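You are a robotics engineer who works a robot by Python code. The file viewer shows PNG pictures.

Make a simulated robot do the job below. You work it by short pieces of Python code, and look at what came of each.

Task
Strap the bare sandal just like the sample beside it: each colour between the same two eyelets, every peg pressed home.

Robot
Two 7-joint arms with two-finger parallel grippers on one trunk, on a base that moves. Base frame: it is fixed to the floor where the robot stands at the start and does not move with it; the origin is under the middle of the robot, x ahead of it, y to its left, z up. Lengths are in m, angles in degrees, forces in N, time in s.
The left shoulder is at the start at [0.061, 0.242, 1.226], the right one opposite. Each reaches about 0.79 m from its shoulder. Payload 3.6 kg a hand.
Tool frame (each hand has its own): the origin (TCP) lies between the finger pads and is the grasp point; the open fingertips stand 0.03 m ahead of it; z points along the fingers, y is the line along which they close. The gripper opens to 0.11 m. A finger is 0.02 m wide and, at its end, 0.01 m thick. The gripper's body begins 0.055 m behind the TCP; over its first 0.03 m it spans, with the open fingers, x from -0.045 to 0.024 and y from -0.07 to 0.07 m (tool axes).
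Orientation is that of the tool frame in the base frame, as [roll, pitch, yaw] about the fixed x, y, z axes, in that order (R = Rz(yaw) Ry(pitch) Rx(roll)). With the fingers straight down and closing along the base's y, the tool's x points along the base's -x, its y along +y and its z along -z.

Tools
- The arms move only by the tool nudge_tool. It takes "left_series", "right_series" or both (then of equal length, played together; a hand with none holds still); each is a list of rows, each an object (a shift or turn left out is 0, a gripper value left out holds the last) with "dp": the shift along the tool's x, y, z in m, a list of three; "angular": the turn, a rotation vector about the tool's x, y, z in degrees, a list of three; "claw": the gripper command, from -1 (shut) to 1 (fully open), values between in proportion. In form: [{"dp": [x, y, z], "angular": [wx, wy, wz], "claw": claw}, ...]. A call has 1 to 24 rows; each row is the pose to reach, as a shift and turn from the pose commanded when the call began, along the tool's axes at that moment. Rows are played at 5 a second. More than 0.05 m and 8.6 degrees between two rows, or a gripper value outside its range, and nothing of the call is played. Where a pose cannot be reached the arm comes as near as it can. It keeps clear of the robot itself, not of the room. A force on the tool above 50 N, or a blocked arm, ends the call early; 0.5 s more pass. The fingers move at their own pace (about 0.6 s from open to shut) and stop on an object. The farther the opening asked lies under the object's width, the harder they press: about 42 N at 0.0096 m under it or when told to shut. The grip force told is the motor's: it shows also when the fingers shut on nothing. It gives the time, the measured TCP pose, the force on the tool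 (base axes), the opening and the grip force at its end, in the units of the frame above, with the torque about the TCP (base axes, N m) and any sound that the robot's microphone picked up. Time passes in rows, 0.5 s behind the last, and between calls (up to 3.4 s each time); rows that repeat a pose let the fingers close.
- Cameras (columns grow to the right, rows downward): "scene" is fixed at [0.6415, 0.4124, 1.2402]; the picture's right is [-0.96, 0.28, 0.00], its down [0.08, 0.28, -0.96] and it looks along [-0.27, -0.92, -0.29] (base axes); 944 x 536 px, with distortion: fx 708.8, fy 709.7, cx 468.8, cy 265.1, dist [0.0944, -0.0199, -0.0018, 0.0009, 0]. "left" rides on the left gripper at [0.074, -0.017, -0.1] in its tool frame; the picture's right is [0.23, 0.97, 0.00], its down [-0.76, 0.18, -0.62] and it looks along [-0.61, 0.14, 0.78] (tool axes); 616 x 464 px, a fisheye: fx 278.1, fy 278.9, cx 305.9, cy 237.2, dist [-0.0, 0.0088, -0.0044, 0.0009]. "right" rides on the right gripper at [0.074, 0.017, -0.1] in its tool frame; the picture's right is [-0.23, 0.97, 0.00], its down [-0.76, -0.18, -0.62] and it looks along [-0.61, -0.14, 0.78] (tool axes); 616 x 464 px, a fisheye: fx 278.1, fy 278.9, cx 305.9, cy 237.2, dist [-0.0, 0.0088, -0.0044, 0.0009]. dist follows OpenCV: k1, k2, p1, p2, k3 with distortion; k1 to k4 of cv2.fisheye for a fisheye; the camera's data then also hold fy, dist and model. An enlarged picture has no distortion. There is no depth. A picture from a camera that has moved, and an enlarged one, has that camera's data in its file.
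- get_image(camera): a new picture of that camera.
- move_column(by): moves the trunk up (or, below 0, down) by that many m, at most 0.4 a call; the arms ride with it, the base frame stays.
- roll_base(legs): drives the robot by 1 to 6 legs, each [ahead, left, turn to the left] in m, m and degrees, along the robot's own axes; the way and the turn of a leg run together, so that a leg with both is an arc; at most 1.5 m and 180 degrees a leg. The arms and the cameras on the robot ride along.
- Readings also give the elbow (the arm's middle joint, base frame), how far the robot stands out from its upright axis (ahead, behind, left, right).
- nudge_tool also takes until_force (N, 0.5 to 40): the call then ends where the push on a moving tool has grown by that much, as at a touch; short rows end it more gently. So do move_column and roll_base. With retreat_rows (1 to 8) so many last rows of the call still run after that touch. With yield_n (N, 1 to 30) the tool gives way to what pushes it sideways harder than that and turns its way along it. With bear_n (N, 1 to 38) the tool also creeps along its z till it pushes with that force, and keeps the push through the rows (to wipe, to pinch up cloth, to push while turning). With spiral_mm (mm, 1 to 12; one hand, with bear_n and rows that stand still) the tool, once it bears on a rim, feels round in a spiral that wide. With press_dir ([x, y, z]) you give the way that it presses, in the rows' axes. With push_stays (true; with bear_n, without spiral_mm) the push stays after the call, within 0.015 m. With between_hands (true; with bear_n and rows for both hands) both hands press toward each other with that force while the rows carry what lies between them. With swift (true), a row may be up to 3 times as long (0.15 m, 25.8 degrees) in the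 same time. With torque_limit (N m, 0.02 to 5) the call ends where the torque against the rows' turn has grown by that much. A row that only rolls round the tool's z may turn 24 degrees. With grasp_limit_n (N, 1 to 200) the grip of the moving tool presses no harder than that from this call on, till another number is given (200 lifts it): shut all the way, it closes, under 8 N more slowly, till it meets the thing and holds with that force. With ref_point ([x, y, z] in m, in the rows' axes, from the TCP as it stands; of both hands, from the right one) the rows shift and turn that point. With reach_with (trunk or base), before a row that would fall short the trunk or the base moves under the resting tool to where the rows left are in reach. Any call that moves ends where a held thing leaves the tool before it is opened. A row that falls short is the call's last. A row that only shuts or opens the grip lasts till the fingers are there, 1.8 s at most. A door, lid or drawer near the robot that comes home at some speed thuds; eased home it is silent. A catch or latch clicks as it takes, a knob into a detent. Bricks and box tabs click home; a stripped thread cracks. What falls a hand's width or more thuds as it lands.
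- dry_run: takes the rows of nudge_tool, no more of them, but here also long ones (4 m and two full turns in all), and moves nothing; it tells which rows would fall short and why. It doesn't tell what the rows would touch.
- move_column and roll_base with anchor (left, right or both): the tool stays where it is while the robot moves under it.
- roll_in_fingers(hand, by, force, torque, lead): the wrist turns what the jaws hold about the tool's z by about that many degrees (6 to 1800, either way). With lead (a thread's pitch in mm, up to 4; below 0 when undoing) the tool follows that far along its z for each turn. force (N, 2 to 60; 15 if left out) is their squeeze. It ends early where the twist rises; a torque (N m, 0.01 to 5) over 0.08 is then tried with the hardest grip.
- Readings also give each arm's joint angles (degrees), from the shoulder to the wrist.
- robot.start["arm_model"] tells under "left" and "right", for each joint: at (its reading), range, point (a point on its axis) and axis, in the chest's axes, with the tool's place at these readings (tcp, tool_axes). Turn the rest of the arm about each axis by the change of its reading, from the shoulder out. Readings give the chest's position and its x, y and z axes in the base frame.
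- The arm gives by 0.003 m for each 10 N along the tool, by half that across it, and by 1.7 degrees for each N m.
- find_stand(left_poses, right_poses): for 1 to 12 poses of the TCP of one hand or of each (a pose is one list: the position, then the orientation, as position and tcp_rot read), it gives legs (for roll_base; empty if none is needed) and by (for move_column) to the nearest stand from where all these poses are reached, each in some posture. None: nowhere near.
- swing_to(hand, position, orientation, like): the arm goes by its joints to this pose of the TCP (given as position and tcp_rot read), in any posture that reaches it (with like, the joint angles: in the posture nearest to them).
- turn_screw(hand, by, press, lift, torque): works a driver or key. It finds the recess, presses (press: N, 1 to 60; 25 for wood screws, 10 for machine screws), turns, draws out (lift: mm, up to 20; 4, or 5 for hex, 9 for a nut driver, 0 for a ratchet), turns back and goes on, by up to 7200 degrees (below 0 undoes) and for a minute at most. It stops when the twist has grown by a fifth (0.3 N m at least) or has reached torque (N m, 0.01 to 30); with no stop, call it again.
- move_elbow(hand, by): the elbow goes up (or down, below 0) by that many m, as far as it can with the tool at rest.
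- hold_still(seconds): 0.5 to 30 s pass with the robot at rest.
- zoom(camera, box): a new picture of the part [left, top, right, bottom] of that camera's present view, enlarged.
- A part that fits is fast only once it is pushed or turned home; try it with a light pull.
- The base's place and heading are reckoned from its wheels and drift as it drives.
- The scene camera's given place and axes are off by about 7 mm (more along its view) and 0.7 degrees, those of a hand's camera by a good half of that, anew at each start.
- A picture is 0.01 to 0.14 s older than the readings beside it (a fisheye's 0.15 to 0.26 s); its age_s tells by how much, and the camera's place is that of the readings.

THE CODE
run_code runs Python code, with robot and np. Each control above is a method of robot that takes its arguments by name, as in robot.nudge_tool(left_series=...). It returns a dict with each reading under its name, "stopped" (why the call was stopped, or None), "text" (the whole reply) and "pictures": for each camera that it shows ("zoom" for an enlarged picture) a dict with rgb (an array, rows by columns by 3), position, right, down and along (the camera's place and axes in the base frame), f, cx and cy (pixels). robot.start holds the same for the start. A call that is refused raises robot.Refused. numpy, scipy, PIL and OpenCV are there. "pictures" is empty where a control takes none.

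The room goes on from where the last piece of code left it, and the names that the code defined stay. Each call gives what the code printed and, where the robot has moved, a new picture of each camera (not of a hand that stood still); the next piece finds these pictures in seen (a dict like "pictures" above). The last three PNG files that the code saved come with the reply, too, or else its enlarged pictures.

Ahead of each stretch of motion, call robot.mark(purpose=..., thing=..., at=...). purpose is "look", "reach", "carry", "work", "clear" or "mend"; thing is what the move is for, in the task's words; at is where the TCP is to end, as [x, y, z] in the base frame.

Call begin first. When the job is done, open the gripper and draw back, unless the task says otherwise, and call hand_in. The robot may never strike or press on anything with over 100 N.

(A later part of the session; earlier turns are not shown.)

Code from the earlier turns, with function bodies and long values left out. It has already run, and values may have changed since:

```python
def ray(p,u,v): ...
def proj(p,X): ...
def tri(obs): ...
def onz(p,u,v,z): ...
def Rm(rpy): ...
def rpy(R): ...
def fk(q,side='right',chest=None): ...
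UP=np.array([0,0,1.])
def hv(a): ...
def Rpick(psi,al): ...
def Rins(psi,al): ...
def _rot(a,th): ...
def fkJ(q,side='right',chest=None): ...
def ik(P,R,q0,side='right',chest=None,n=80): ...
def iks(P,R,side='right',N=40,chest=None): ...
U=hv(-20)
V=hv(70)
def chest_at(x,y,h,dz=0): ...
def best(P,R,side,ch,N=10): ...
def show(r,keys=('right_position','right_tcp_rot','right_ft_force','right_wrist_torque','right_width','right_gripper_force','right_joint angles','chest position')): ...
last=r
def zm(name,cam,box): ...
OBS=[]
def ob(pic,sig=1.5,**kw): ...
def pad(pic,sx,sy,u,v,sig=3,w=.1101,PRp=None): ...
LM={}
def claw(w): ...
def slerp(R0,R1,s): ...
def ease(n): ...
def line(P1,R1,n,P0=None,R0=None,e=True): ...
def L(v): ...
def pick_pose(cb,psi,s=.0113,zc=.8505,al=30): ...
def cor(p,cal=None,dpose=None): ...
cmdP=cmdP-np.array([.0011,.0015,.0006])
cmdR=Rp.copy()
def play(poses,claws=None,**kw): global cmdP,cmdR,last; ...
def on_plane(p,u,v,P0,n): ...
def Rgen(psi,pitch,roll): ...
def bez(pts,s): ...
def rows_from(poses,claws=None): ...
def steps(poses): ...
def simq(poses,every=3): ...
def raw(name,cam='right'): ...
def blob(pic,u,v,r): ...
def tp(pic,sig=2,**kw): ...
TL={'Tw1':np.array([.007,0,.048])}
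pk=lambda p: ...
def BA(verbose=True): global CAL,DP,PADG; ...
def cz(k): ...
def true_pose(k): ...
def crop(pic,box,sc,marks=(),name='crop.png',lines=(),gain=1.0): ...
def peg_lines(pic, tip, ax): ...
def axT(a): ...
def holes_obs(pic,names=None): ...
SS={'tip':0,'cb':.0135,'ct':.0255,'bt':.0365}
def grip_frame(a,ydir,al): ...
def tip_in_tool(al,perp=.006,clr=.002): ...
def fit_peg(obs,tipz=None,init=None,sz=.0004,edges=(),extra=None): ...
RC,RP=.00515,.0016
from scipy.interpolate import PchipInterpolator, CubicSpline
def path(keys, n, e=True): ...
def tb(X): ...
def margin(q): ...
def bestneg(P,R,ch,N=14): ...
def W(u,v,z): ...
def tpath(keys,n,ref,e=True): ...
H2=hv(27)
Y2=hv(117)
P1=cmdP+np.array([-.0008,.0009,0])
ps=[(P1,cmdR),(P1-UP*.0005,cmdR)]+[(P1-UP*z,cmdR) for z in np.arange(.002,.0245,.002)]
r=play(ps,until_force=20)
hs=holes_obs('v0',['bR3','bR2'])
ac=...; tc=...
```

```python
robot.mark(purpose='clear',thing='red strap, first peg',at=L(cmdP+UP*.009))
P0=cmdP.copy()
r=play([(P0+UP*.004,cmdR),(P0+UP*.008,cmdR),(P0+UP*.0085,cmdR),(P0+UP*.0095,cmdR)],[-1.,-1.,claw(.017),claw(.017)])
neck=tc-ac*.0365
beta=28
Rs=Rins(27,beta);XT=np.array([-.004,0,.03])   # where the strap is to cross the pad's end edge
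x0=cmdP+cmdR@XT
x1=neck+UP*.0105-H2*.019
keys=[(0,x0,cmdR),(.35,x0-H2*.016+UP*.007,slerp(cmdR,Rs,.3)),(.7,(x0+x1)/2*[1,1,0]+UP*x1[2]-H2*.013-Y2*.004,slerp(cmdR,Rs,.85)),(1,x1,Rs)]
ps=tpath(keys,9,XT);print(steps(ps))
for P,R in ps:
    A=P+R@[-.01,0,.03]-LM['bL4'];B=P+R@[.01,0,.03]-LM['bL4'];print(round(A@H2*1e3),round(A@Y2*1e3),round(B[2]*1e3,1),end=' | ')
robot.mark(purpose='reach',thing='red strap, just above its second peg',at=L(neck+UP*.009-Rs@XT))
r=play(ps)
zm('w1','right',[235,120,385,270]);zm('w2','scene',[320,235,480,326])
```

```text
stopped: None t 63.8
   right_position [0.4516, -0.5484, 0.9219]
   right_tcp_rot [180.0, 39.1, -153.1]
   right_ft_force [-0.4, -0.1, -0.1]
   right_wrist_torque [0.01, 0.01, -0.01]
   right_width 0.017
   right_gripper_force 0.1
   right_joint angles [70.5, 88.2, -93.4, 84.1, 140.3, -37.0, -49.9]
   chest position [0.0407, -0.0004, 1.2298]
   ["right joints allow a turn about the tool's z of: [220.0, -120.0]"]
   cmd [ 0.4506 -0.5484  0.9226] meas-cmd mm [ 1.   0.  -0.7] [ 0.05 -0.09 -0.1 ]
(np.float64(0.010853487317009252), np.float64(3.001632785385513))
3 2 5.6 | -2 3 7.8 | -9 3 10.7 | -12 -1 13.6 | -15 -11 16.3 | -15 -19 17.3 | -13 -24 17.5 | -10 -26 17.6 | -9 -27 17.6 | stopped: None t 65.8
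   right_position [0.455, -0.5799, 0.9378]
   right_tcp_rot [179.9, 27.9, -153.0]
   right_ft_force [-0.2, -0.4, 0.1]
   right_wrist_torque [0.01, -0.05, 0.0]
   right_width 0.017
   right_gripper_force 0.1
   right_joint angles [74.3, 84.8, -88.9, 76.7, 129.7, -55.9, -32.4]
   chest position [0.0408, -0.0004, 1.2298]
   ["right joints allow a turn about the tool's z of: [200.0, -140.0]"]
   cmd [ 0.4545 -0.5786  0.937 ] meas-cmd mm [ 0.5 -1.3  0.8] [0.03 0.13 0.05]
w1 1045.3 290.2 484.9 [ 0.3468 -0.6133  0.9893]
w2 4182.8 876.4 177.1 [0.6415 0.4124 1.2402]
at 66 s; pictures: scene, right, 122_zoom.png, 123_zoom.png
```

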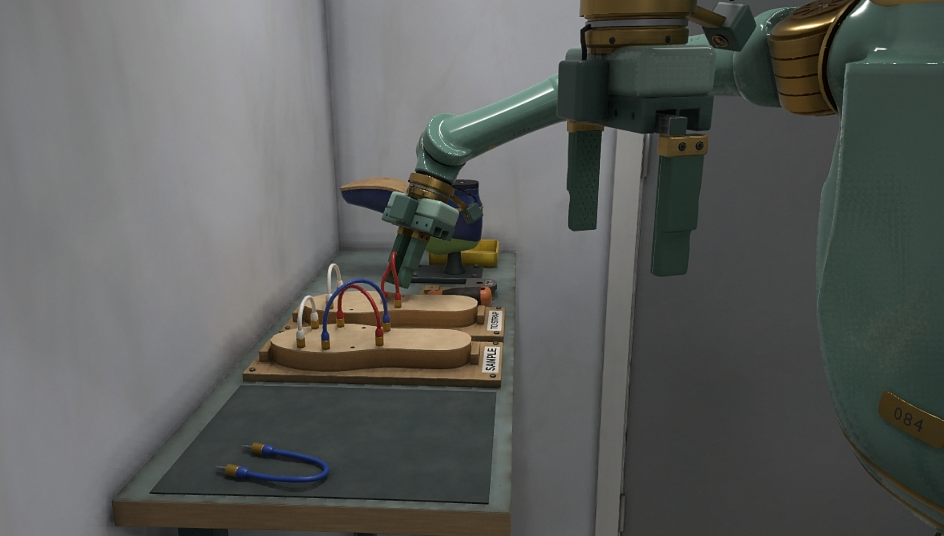

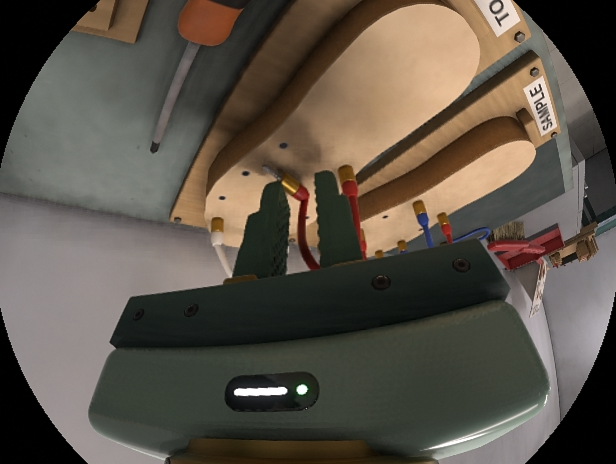

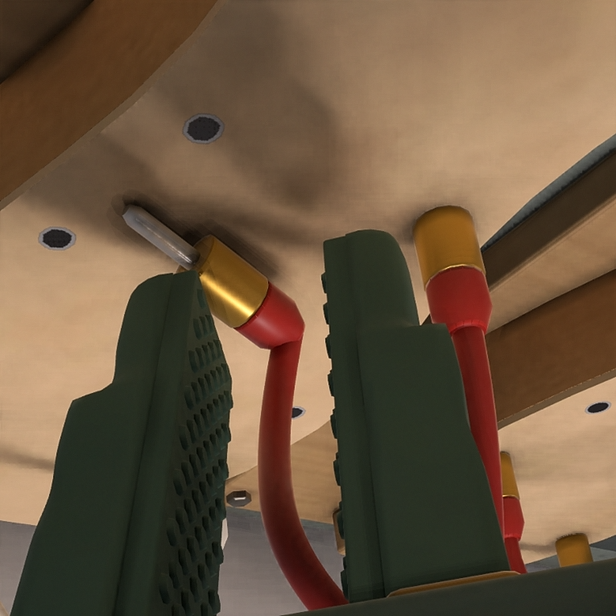

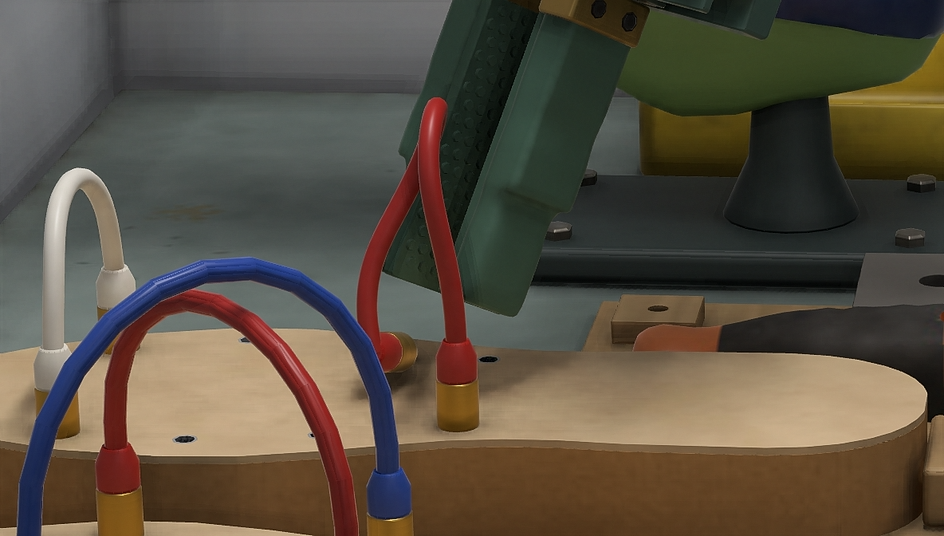

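```python
raw('w0')
ob('w1',1,bR4=(203,128),bR3=(57,238),sR3=(598,407));hs=holes_obs('w0',['bR2']);ob('w0',.5,**hs)
BA(False)
def dense(pts,n=200):
    pts=np.array(pts,float);s=np.r_[0,np.cumsum(np.linalg.norm(np.diff(pts,axis=0),axis=1))]
    return CubicSpline(s,pts)(np.linspace(-.08*s[-1],s[-1]*1.05,n))
def curve3d(pa,ptsa,pb,ptsb):
    A_,B_=cz(pa),cz(pb);db=dense(ptsb);out=[]
    for u,v in ptsa:
        c=[tri([(A_,u,v),(B_,*q)]) for q in db];i=int(np.argmin([x[1][0] for x in c]));out.append(c[i][0])
    return np.array(out)
cv_=curve3d('w1',[(287,345),(281,380),(277,420),(275,460),(277,500),(286,540)],'w2',[(372,345),(368,320),(367,300),(369,280),(376,255),(388,228),(402,198),(418,165)])
tc,ac=fit_peg([('v1','tip',54,283,2),('v1','cb',142,331,2),('v1','ct',210,364,3),('w2','ct',386,351.5,2),('w2','cb',397,351,3),('w1','tip',125,210,2),('w1','ct',252,305,3),('w1','bt',295,335,5)],.8892,sz=.0006,init=np.r_[tc,ac])
neck=tc-ac*.036
print('neck',tb(neck));print(np.stack([(cv_-neck)@H2,(cv_-neck)@Y2,(cv_-neck)[:,2]],1)*1e3)
Pt,Rt=true_pose('w1');off=Pt-cmdP;print('off',off)
```

```text
scene [-7.9 -1.1  0.5] [0.18 0.3  0.22]
right [ 2.1  4.1 -5.8] [0.05 0.02 0.38]
left [-4.  -0.4 -6.4] [ 0.16 -0.09  0.19]
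pad [0.0099 0.0008 0.0294] cost 81.7355077013349 476
  big ('v0', 'bR3', 189.74, 190.01, 0.5) [1.4086 0.9901]
  big ('c2', 'pad', -1, 1, 3) [10.0941  1.6537]
  big ('t2', 'Tr1', 453.5, 360, 1.2) [-0.9471 -2.6941]
tip [ 0.4721 -0.593   0.8893] axis [-0.414  -0.8456 -0.3369] res [ 0.1  0.3 -0.5 -1.8  0.4 -0.4 -0.6 -1.1  0.2 -0.4  0.4  0.7 -0.5 -0.3  0.8  1.1  0.2  0. ]
neck [ 0.6501 -0.3621  0.9015]
[[ -0.6783  -1.7451   1.1989]
 [ -1.1014  -3.4904   7.9484]
 [ -2.9351  -4.7201  16.2252]
 [ -7.8928  -5.0174  25.6813]
 [-13.7199  -4.465   34.9687]
 [-18.1763  -3.116   43.1525]]
off [-0.0002 -0.0005  0.0002]
at 66 s; pictures: none, as the robot has not moved
```

```python
Rs=Rins(2,42);XT=np.array([-.0048,0,.03]);H3=hv(2);Y3=hv(92)
cpt=cv_[1]+(cv_[2]-cv_[1])*.1   # strap centre 8.8 mm above the neck
x1=cpt-Y3*.0007-off
x0=cmdP+cmdR@XT
keys=[(0,x0,cmdR),(.55,x1-H3*.010+UP*.0045,slerp(cmdR,Rs,.8)),(1,x1,Rs)]
ps=tpath(keys,8,XT);print(steps(ps))
for P,R in ps:
    print('B-',((P+R@[.01,-.013,.03]+off-neck)*1e3@np.stack([U,V,UP],1)).round(0),'B+out',((P+R@[.01,.018,.03]+off-LM['bL4'])*1e3@np.stack([U,V,UP],1)).round(0),'step',((P+R@[.01,.022,.005]+off-LM['bL4'])*1e3@np.stack([U,V,UP],1)).round(0))
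r=play(ps,[claw(.015)]*8,until_force=4)
zm('x1','right',[245,130,365,250]);zm('x2','scene',[320,235,480,326])
```

```text
(np.float64(0.003981271079286384), np.float64(7.959413390220904))
B- [-12. -31.   5.] B+out [-12. -25.  18.] step [-23. -31.  40.]
B- [-13. -30.   5.] B+out [-10. -23.  18.] step [-23. -28.  40.]
B- [-13. -28.   5.] B+out [ -8. -18.  18.] step [-22. -23.  38.]
B- [-12. -25.   4.] B+out [ -4. -14.  17.] step [-19. -18.  37.]
B- [ -9. -23.   3.] B+out [  0. -11.  16.] step [-16. -14.  35.]
B- [ -6. -22.   1.] B+out [ 4. -9. 14.] step [-13. -12.  33.]
B- [ -4. -21.  -0.] B+out [ 7. -8. 13.] step [-10. -11.  31.]
B- [ -3. -20.  -1.] B+out [ 8. -7. 12.] step [ -9. -10.  31.]
stopped: None t 67.8
   right_position [0.4634, -0.5667, 0.9294]
   right_tcp_rot [-179.9, 41.9, -177.9]
   right_ft_force [0.7, 0.2, -0.1]
   right_wrist_torque [-0.01, -0.03, 0.03]
   right_width 0.0146
   right_gripper_force 0.1
   right_joint angles [68.8, 90.0, -91.8, 92.2, 92.5, -21.6, 7.4]
   chest position [0.0406, -0.0003, 1.2298]
   ["right joints allow a turn about the tool's z of: [160.0, -180.0]"]
   cmd [ 0.4642 -0.5675  0.9291] meas-cmd mm [-0.8  0.8  0.3] [-0.08  0.1   0.03]
x1 1334.2 312.5 551.1 [ 0.342  -0.5534  0.9533]
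x2 4182.8 876.4 177.1 [0.6415 0.4124 1.2402]
at 68 s; pictures: scene, right, 126_zoom.png, 127_zoom.png
```

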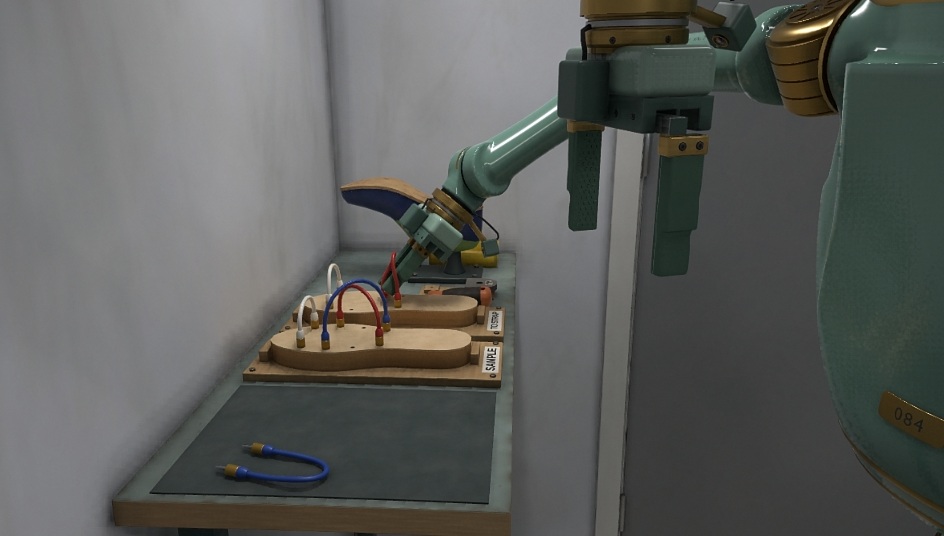

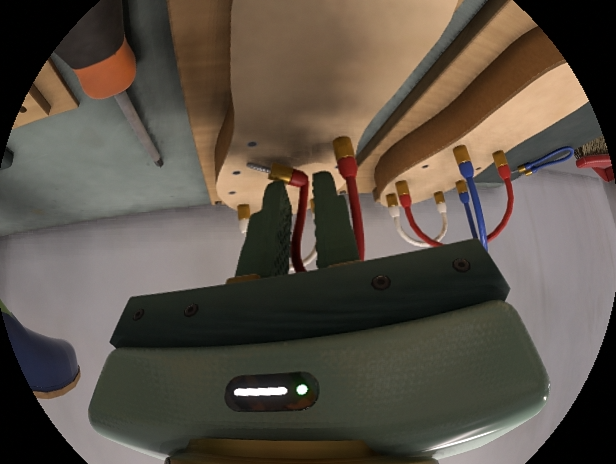

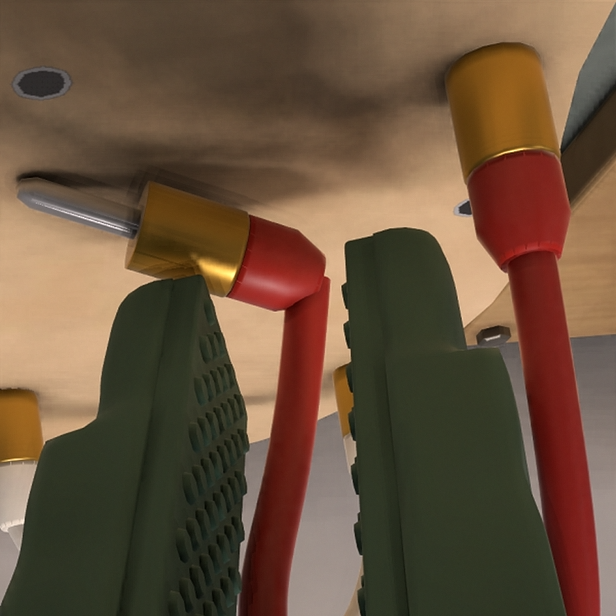

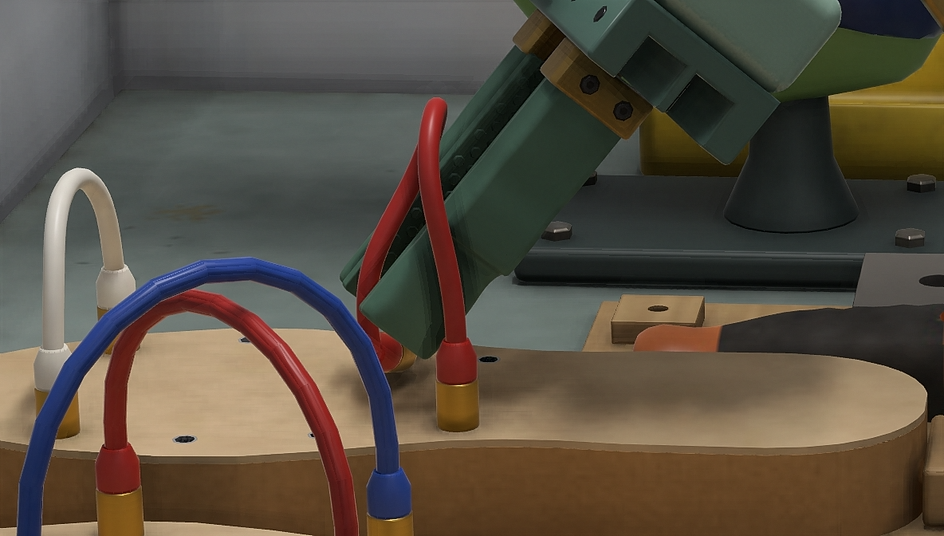

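```python
r=play([(cmdP,cmdR)],[-1.])
if 0.002<r['right_width']<0.007:
    nT=cmdR.T@(neck-off-cmdP);nT[1]=0;print('neck in tool',nT)
    R3=Rins(15,42)
    n0=cmdP+cmdR@nT;n1=LM['bR2']+UP*(.0365+.011)-off
    keys=[(0,n0,cmdR),(.4,n0+UP*.024-V*.020+U*.004,slerp(cmdR,R3,.3)),(.7,n0+UP*.033-V*.036+U*.02,slerp(cmdR,R3,.75)),(1,n1,R3)]
    ps=tpath(keys,12,nT);print(steps(ps))
    robot.mark(purpose='carry',thing='red strap, second peg to the right second eyelet',at=L(ps[-1][0]-UP*.0245))
    r=play(ps,until_force=6)
    zm('y1','right',[230,70,380,220]);zm('y2','scene',[290,215,450,306])
```

```text
stopped: None t 68.4
   right_position [0.4638, -0.5672, 0.9296]
   right_tcp_rot [-179.9, 41.9, -177.9]
   right_ft_force [-0.9, -1.7, 0.3]
   right_wrist_torque [-0.01, 0.02, -0.01]
   right_width 0.0037
   right_gripper_force 42.4
   right_joint angles [68.8, 89.9, -91.7, 92.1, 92.8, -21.8, 7.2]
   chest position [0.0407, -0.0004, 1.2298]
   ["right joints allow a turn about the tool's z of: [160.0, -180.0]"]
   cmd [ 0.4642 -0.5675  0.9291] meas-cmd mm [-0.4  0.3  0.5] [-0.08  0.1   0.03]
neck in tool [0.0013 0.     0.0363]
(np.float64(0.012474358314627641), np.float64(2.5234856897495765))
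stopped: None t 72.4
   right_position [0.4878, -0.6228, 0.9629]
   right_tcp_rot [-179.8, 41.8, -164.7]
   right_ft_force [-0.9, 2.3, -2.7]
   right_wrist_torque [-0.04, 0.0, 0.04]
   right_width 0.0037
   right_gripper_force 42.1
   right_joint angles [71.7, 84.4, -86.7, 68.8, 142.1, -43.7, -42.7]
   chest position [0.0408, -0.0003, 1.2298]
   ["right joints allow a turn about the tool's z of: [220.0, -130.0]"]
   cmd [ 0.4877 -0.6232  0.9633] meas-cmd mm [ 0.1  0.4 -0.4] [-0.2   0.15  0.17]
y1 960.2 311.8 675.3 [ 0.3651 -0.6361  0.9871]
y2 4179.1 1051.5 294.7 [0.6415 0.4124 1.2402]
at 73 s; pictures: scene, right, 131_zoom.png, 132_zoom.png
```

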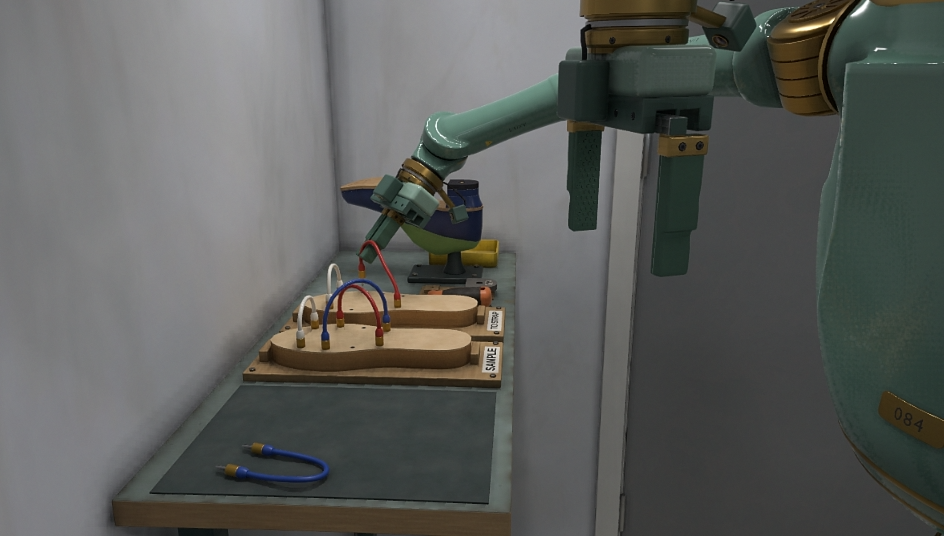

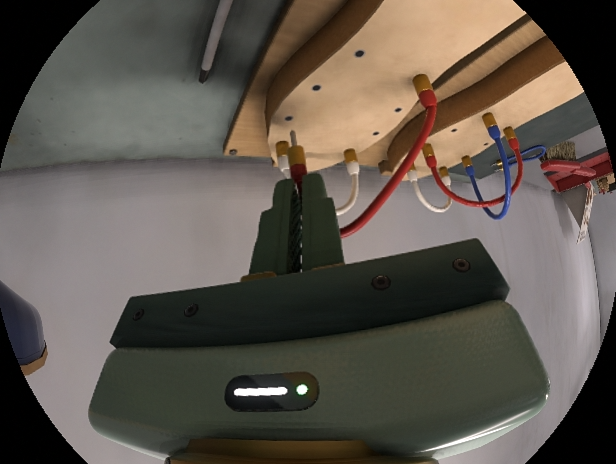

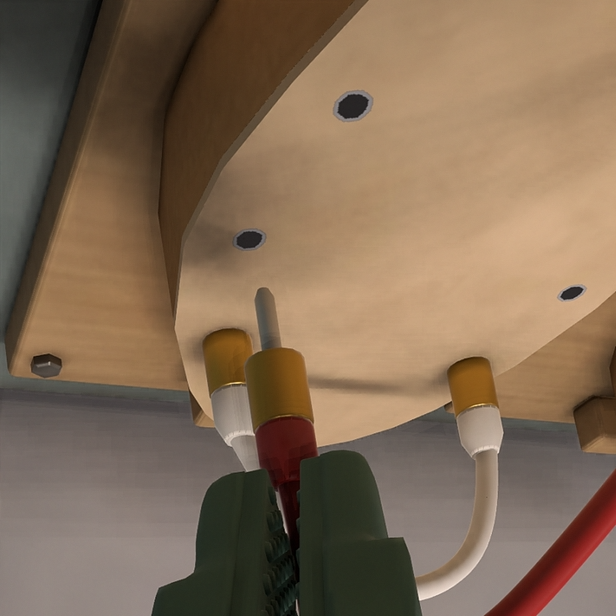

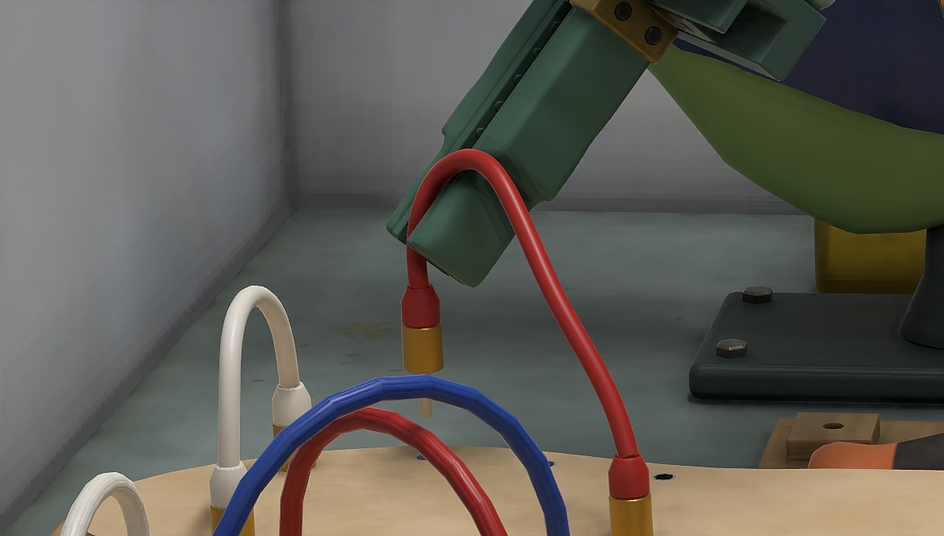

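```python
raw('y0')
hs=holes_obs('y1',['bR3','bR2','bL2']);print(hs);ob('y1',1,**hs)
hs=holes_obs('y0',['bR4','bL3']);print(hs);ob('y0',.5,**hs)
BA(False)
Pt,Rt=true_pose('y1');print('true-cmd',Pt-cmdP)
td,ad=fit_peg([('y1','tip',263.5,288,1.5),('y1','cb',274,361,3),('y1','ct',284,428,3),('y2','tip',426.5,418,1),('y2','cb',423.5,369,1.5),('y2','ct',421.5,324,2),('y2','bt',419.5,286,2)],init=np.r_[LM['bR2']+UP*.01,0,0,-1])
e=LM['bR2']-td;print('hole-tip',e,tb(e),'axis',tb(ad))
crop('y2',(385,270,465,480),4,proj(cz('y2'),np.array([td,LM['bR2'],[*td[:2],LM['bR2'][2]]])),'y2.png',peg_lines('y2',td,-UP),1.4)
crop('y1',(215,210,335,480),3,proj(cz('y1'),np.array([td,LM['bR2'],[*td[:2],LM['bR2'][2]]])),'y1.png',peg_lines('y1',td,-UP),1.4)
```

```text
{'bR3': (352.3, 105.56), 'bR2': (242.46, 239.7), 'bL2': (572.16, 293.48)}
{'bR4': (358.96, 53.21)}
scene [-7.9 -1.2  0.3] [0.17 0.29 0.22]
right [ 2.2  4.1 -5.8] [0.05 0.01 0.37]
left [-4.  -0.4 -6.4] [ 0.16 -0.09  0.18]
pad [0.0099 0.0008 0.0294] cost 88.31641772611356 490
  big ('v0', 'bR3', 189.74, 190.01, 0.5) [1.5389 1.0305]
  big ('y1', 'bR2', 242.46, 239.7, 1) [2.9736 0.086 ]
  big ('a4', 'pad', 1, 1, 3) [6.6471 3.5786]
  big ('c2', 'pad', -1, 1, 3) [10.1077  1.5367]
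  big ('t2', 'Tr1', 453.5, 360, 1.2) [-0.9392 -2.6973]
true-cmd [ 0.0003  0.0012 -0.0004]
tip [ 0.5092 -0.6165  0.8985] axis [-0.0121  0.0033 -0.9999] res [-0.6  1.5 -0.   0.6  0.1  0.3  0.9  1.6  0.6  0.5  0.1  0.6 -0.2 -1.   0. ]
hole-tip [ 0.0009 -0.0014 -0.0105] [ 0.0013 -0.001  -0.0105] axis [-0.0125 -0.001  -0.9999]
at 73 s; pictures: y2.png, y1.png
```

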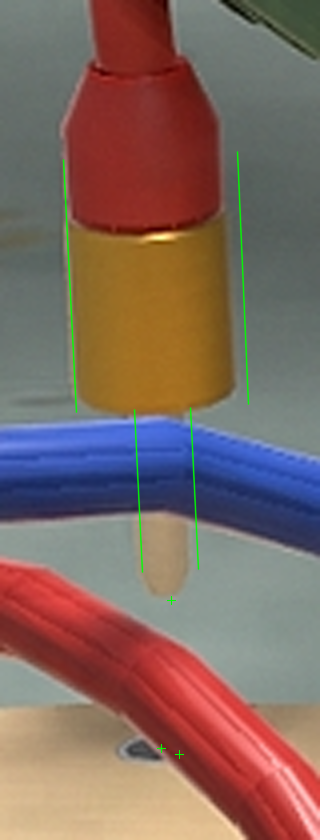

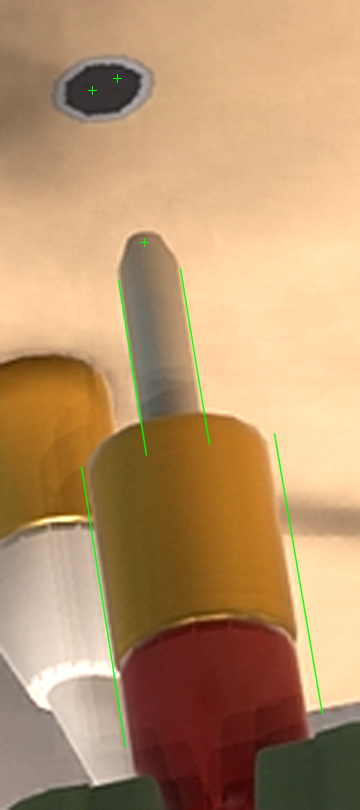

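```python
OBS[:]=[o for o in OBS if not(o[0]=='y1' and o[1]=='bR2') and not(o[0]=='v0' and o[1]=='bR3')]
ob('y1',1,bR2=(249.2,239.2));BA(False)
td,ad=fit_peg([('y1','tip',263,290,1.5),('y1','cb',274,361,3),('y1','ct',284,428,3),('y2','tip',425.8,418,1),('y2','cb',423,369,1.5),('y2','ct',421,324,2),('y2','bt',419.5,286,2)],init=np.r_[td,ad])
e=LM['bR2']-td;print('hole-tip',e,tb(e))
r=play(line(cmdP+e+UP*.0022,cmdR,4))
zm('z1','right',[245,95,345,195]);zm('z2','scene',[290,215,450,306])
```

```text
scene [-7.9 -1.2  0.5] [0.17 0.29 0.23]
right [ 2.1  4.2 -5.8] [0.07 0.02 0.39]
left [-4.  -0.4 -6.4] [ 0.15 -0.09  0.19]
pad [0.0099 0.0008 0.0294] cost 80.13698661005182 488
  big ('c2', 'pad', -1, 1, 3) [10.1631  1.5874]
  big ('t2', 'Tr1', 453.5, 360, 1.2) [-0.9662 -2.7375]
tip [ 0.5094 -0.6168  0.8985] axis [-0.0047 -0.0014 -1.    ] res [-0.5  0.7  0.   0.6  0.3  0.2  0.5  1.2  0.4  0.3  0.1  0.4 -0.2 -1.1  0. ]
hole-tip [ 0.0005 -0.0009 -0.0105] [ 0.0008 -0.0006 -0.0105]
stopped: None t 73.7
   right_position [0.4894, -0.6222, 0.9558]
   right_tcp_rot [-180.0, 41.9, -164.8]
   right_ft_force [-0.8, -0.1, 0.0]
   right_wrist_torque [-0.02, 0.01, 0.01]
   right_width 0.0037
   right_gripper_force 41.7
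   right_joint angles [70.6, 83.6, -86.7, 67.6, 143.7, -42.9, -44.7]
   chest position [0.0406, -0.0004, 1.2298]
   ["right joints allow a turn about the tool's z of: [220.0, -130.0]"]
   cmd [ 0.4883 -0.6241  0.955 ] meas-cmd mm [1.1 1.9 0.8] [-0.03  0.1   0.2 ]
z1 1479.3 373.8 841.5 [ 0.3663 -0.6373  0.9791]
z2 4179.1 1051.5 294.7 [0.6415 0.4124 1.2402]
at 74 s; pictures: scene, right, 135_zoom.png, 136_zoom.png
```

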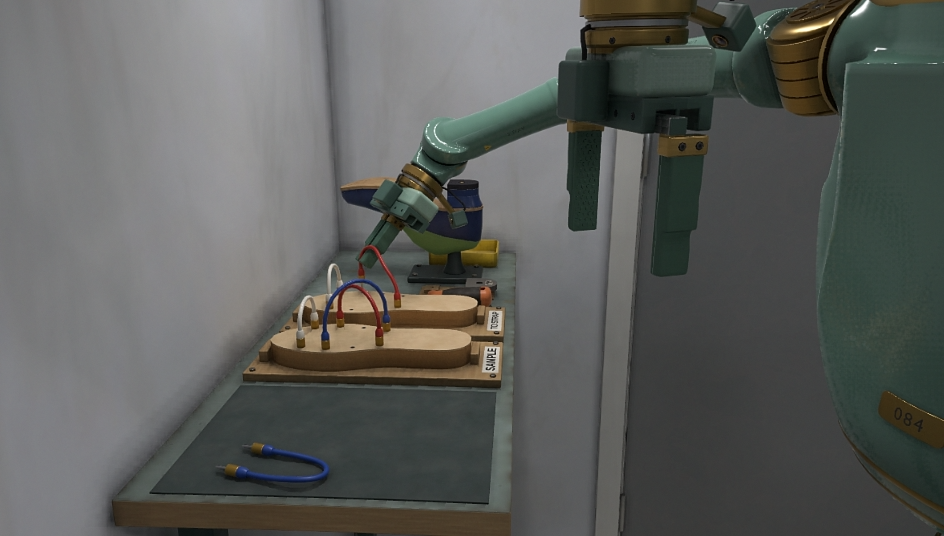

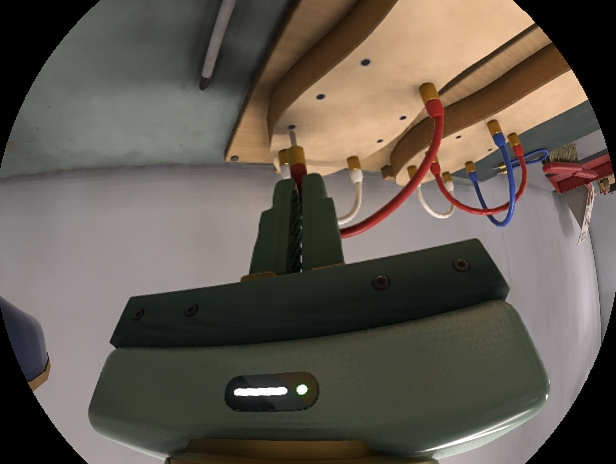

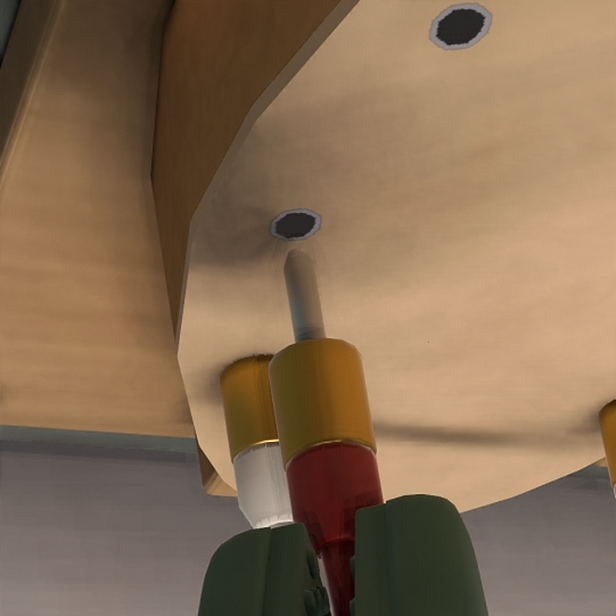

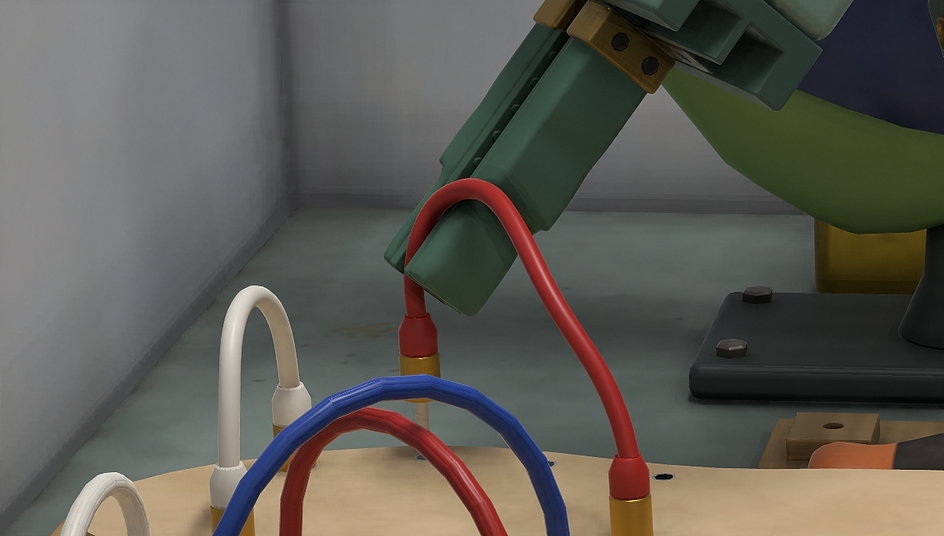

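```python
raw('z0')
ob('z1',1,bR2=(296,224.5),bR3=(460.5,26));hs=holes_obs('z0',['bR4','bL3','bL2']);ob('z0',.5,**hs)
BA(False)
td,ad=fit_peg([('z1','tip',297,253,2),('z1','cb',314,358,3),('z1','ct',331,463,3),('z2','ct',419,353,1.5),('z2','bt',417.5,315,2)],init=np.r_[LM['bR2']+UP*.003,0,0,-1],
   edges=[('z2',-RP,416,412,.0002),('z2',RP,429,412,.0002),('z2',-RC,399,365,.0002),('z2',RC,440,365,.0002)])
e=LM['bR2']-td;print('hole-tip',e,tb(e),'axis',tb(ad))
crop('z2',(385,300,465,480),4,proj(cz('z2'),np.array([td,LM['bR2'],[*td[:2],LM['bR2'][2]]])),'z2.png',peg_lines('z2',td,-UP),1.4)
crop('z1',(250,190,390,400),4,proj(cz('z1'),np.array([td,LM['bR2'],[*td[:2],LM['bR2'][2]]])),'z1.png',peg_lines('z1',td,-UP),1.4)
```

```text
scene [-7.9 -1.2  0.7] [0.17 0.29 0.23]
right [ 2.1  4.3 -5.8] [0.09 0.02 0.4 ]
left [-4.1 -0.4 -6.4] [ 0.15 -0.09  0.19]
pad [0.0099 0.0008 0.0294] cost 85.73933852351568 500
  big ('l3', 'bL2', 150, 504, 1) [-2.2104 -0.0768]
  big ('c2', 'pad', -1, 1, 3) [10.1571  1.8131]
  big ('t2', 'Tr1', 453.5, 360, 1.2) [-0.9966 -2.7588]
tip [ 0.5103 -0.6176  0.8911] axis [-0.0004 -0.0034 -1.    ] res [-0.2 -1.5  0.4  0.9  0.4 -0.4 -0.1 -0.5 -0.3 -1.8  0.3  0.9 -0.6 -0.   0. ]
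hole-tip [-0.0005  0.0002 -0.0028] [-0.0005  0.0001 -0.0028] axis [ 0.0008 -0.0033 -1.    ]
at 74 s; pictures: z2.png, z1.png
```

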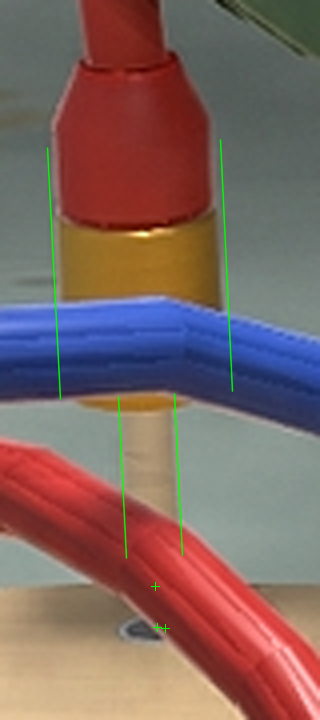

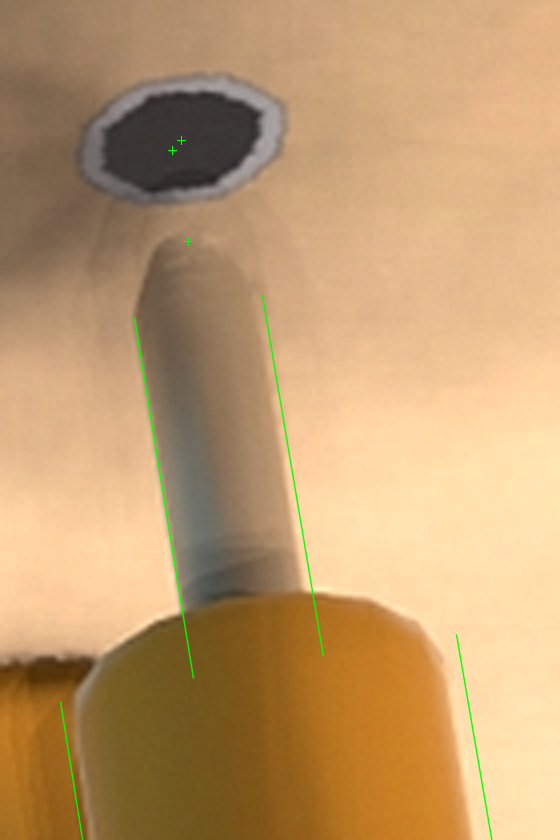

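```python
P1=cmdP+np.array([-.0003,.0002,0])
robot.mark(purpose='work',thing='red strap, press the second peg home',at=L(P1-UP*.0165))
ps=[(P1-UP*z,cmdR) for z in np.arange(.001,.0255,.002)]
z0_=last['right_position'][2]
r=play(ps,until_force=18)
print('went down',z0_-r['right_position'][2])
zm('A1','right',[245,105,345,205]);zm('A2','scene',[290,215,450,306])
```

```text
stopped: None t 76.9
   right_position [0.4886, -0.6237, 0.9372]
   right_tcp_rot [-179.8, 42.9, -164.8]
   right_ft_force [-0.7, 0.4, 14.4]
   right_wrist_torque [0.06, -0.26, 0.02]
   right_width 0.0037
   right_gripper_force 41.8
   right_joint angles [74.6, 82.0, -95.5, 65.4, 151.6, -39.3, -52.9]
   chest position [0.0406, 0.0007, 1.2269]
   ["right joints allow a turn about the tool's z of: [230.0, -120.0]"]
   cmd [ 0.488  -0.6239  0.93  ] meas-cmd mm [0.6 0.2 7.2] [ 0.09 -0.91  0.07]
went down 0.01859999999999995
A1 1516.3 374.4 791.7 [ 0.3653 -0.6381  0.9581]
A2 4179.1 1051.5 294.7 [0.6415 0.4124 1.2402]
at 77 s; pictures: scene, right, 139_zoom.png, 140_zoom.png
```

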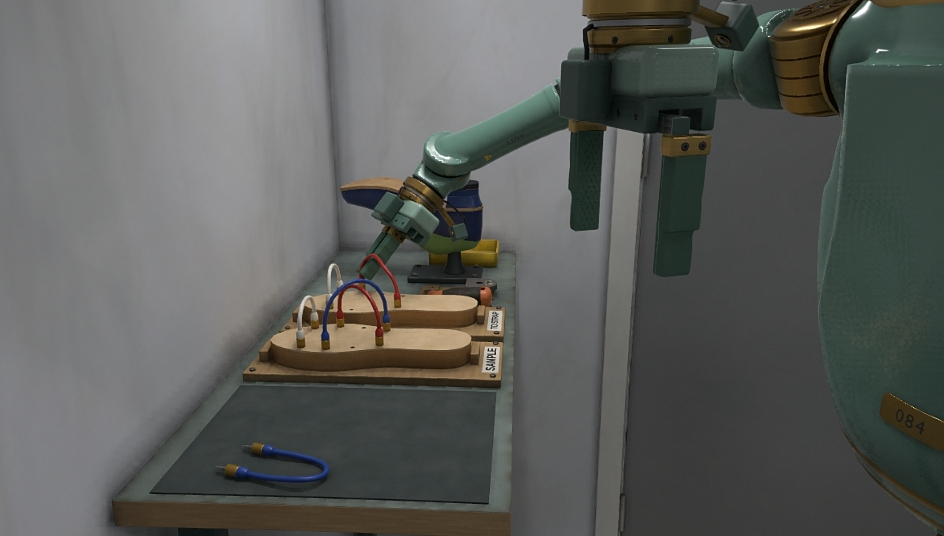

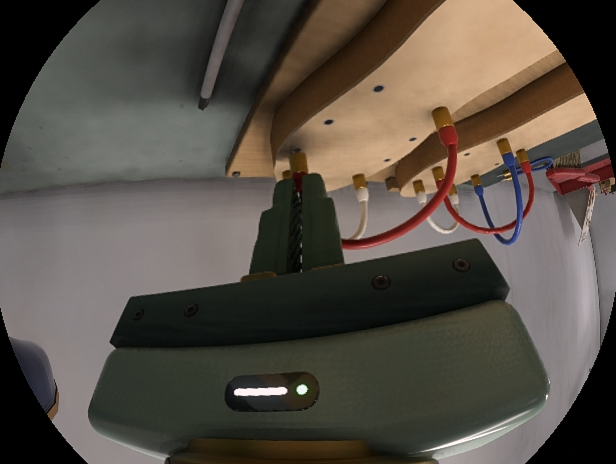

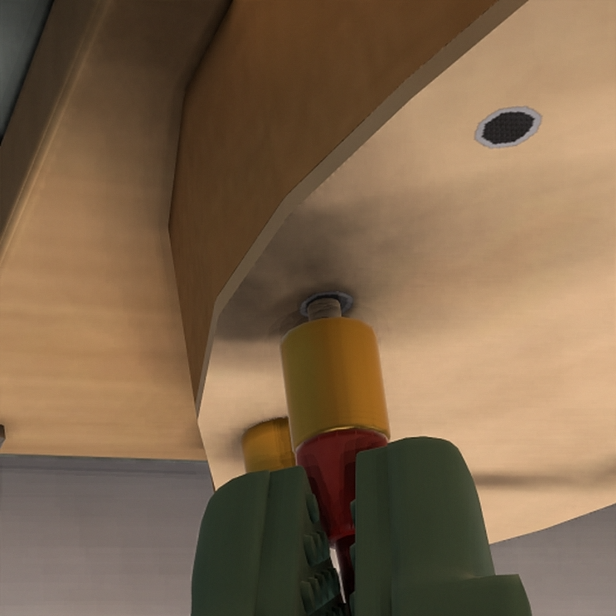

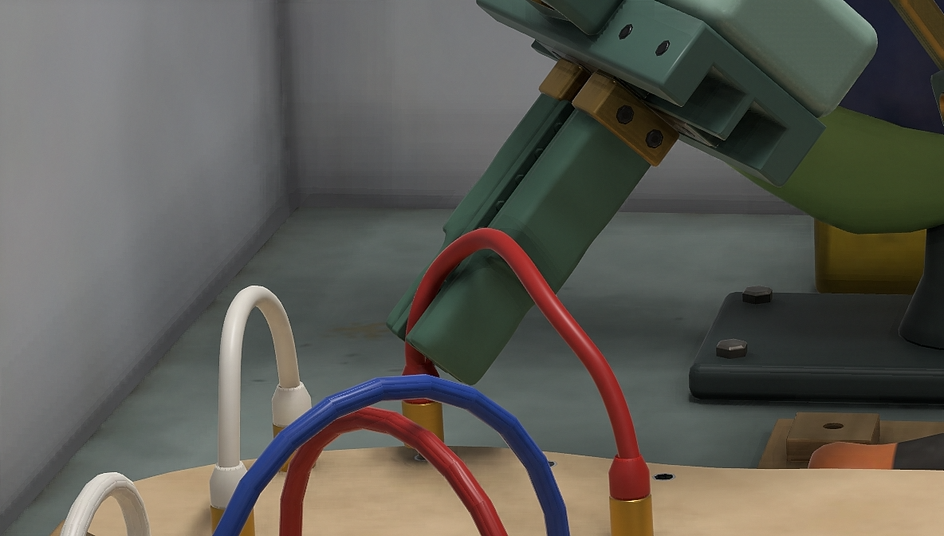

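```python
z0_=last['right_position'][2]
ps=[(cmdP-UP*z,cmdR) for z in (.001,.0025,.004,.0055,.007)]
r=play(ps,until_force=10)
print('went down',z0_-r['right_position'][2])
zm('B1','right',[245,105,345,205]);zm('B2','scene',[290,215,450,306])
```

```text
stopped: None t 78.3
   right_position [0.487, -0.6228, 0.9317]
   right_tcp_rot [-179.9, 43.2, -165.1]
   right_ft_force [0.2, 1.0, 17.4]
   right_wrist_torque [0.11, -0.43, 0.03]
   right_width 0.0037
   right_gripper_force 42.2
   right_joint angles [73.2, 81.6, -95.1, 64.7, 153.4, -38.8, -55.0]
   chest position [0.0391, 0.0013, 1.2285]
   ["right joints allow a turn about the tool's z of: [230.0, -120.0]", 'heard: snap']
   cmd [ 0.488  -0.6239  0.923 ] meas-cmd mm [-1.   1.1  8.7] [ 0.24 -1.18 -0.17]
went down 0.00550000000000006
B1 1516.3 374.4 791.7 [ 0.3646 -0.6375  0.9524]
B2 4179.1 1051.5 294.7 [0.6415 0.4124 1.2402]
at 78 s; pictures: scene, right, 143_zoom.png, 144_zoom.png
```

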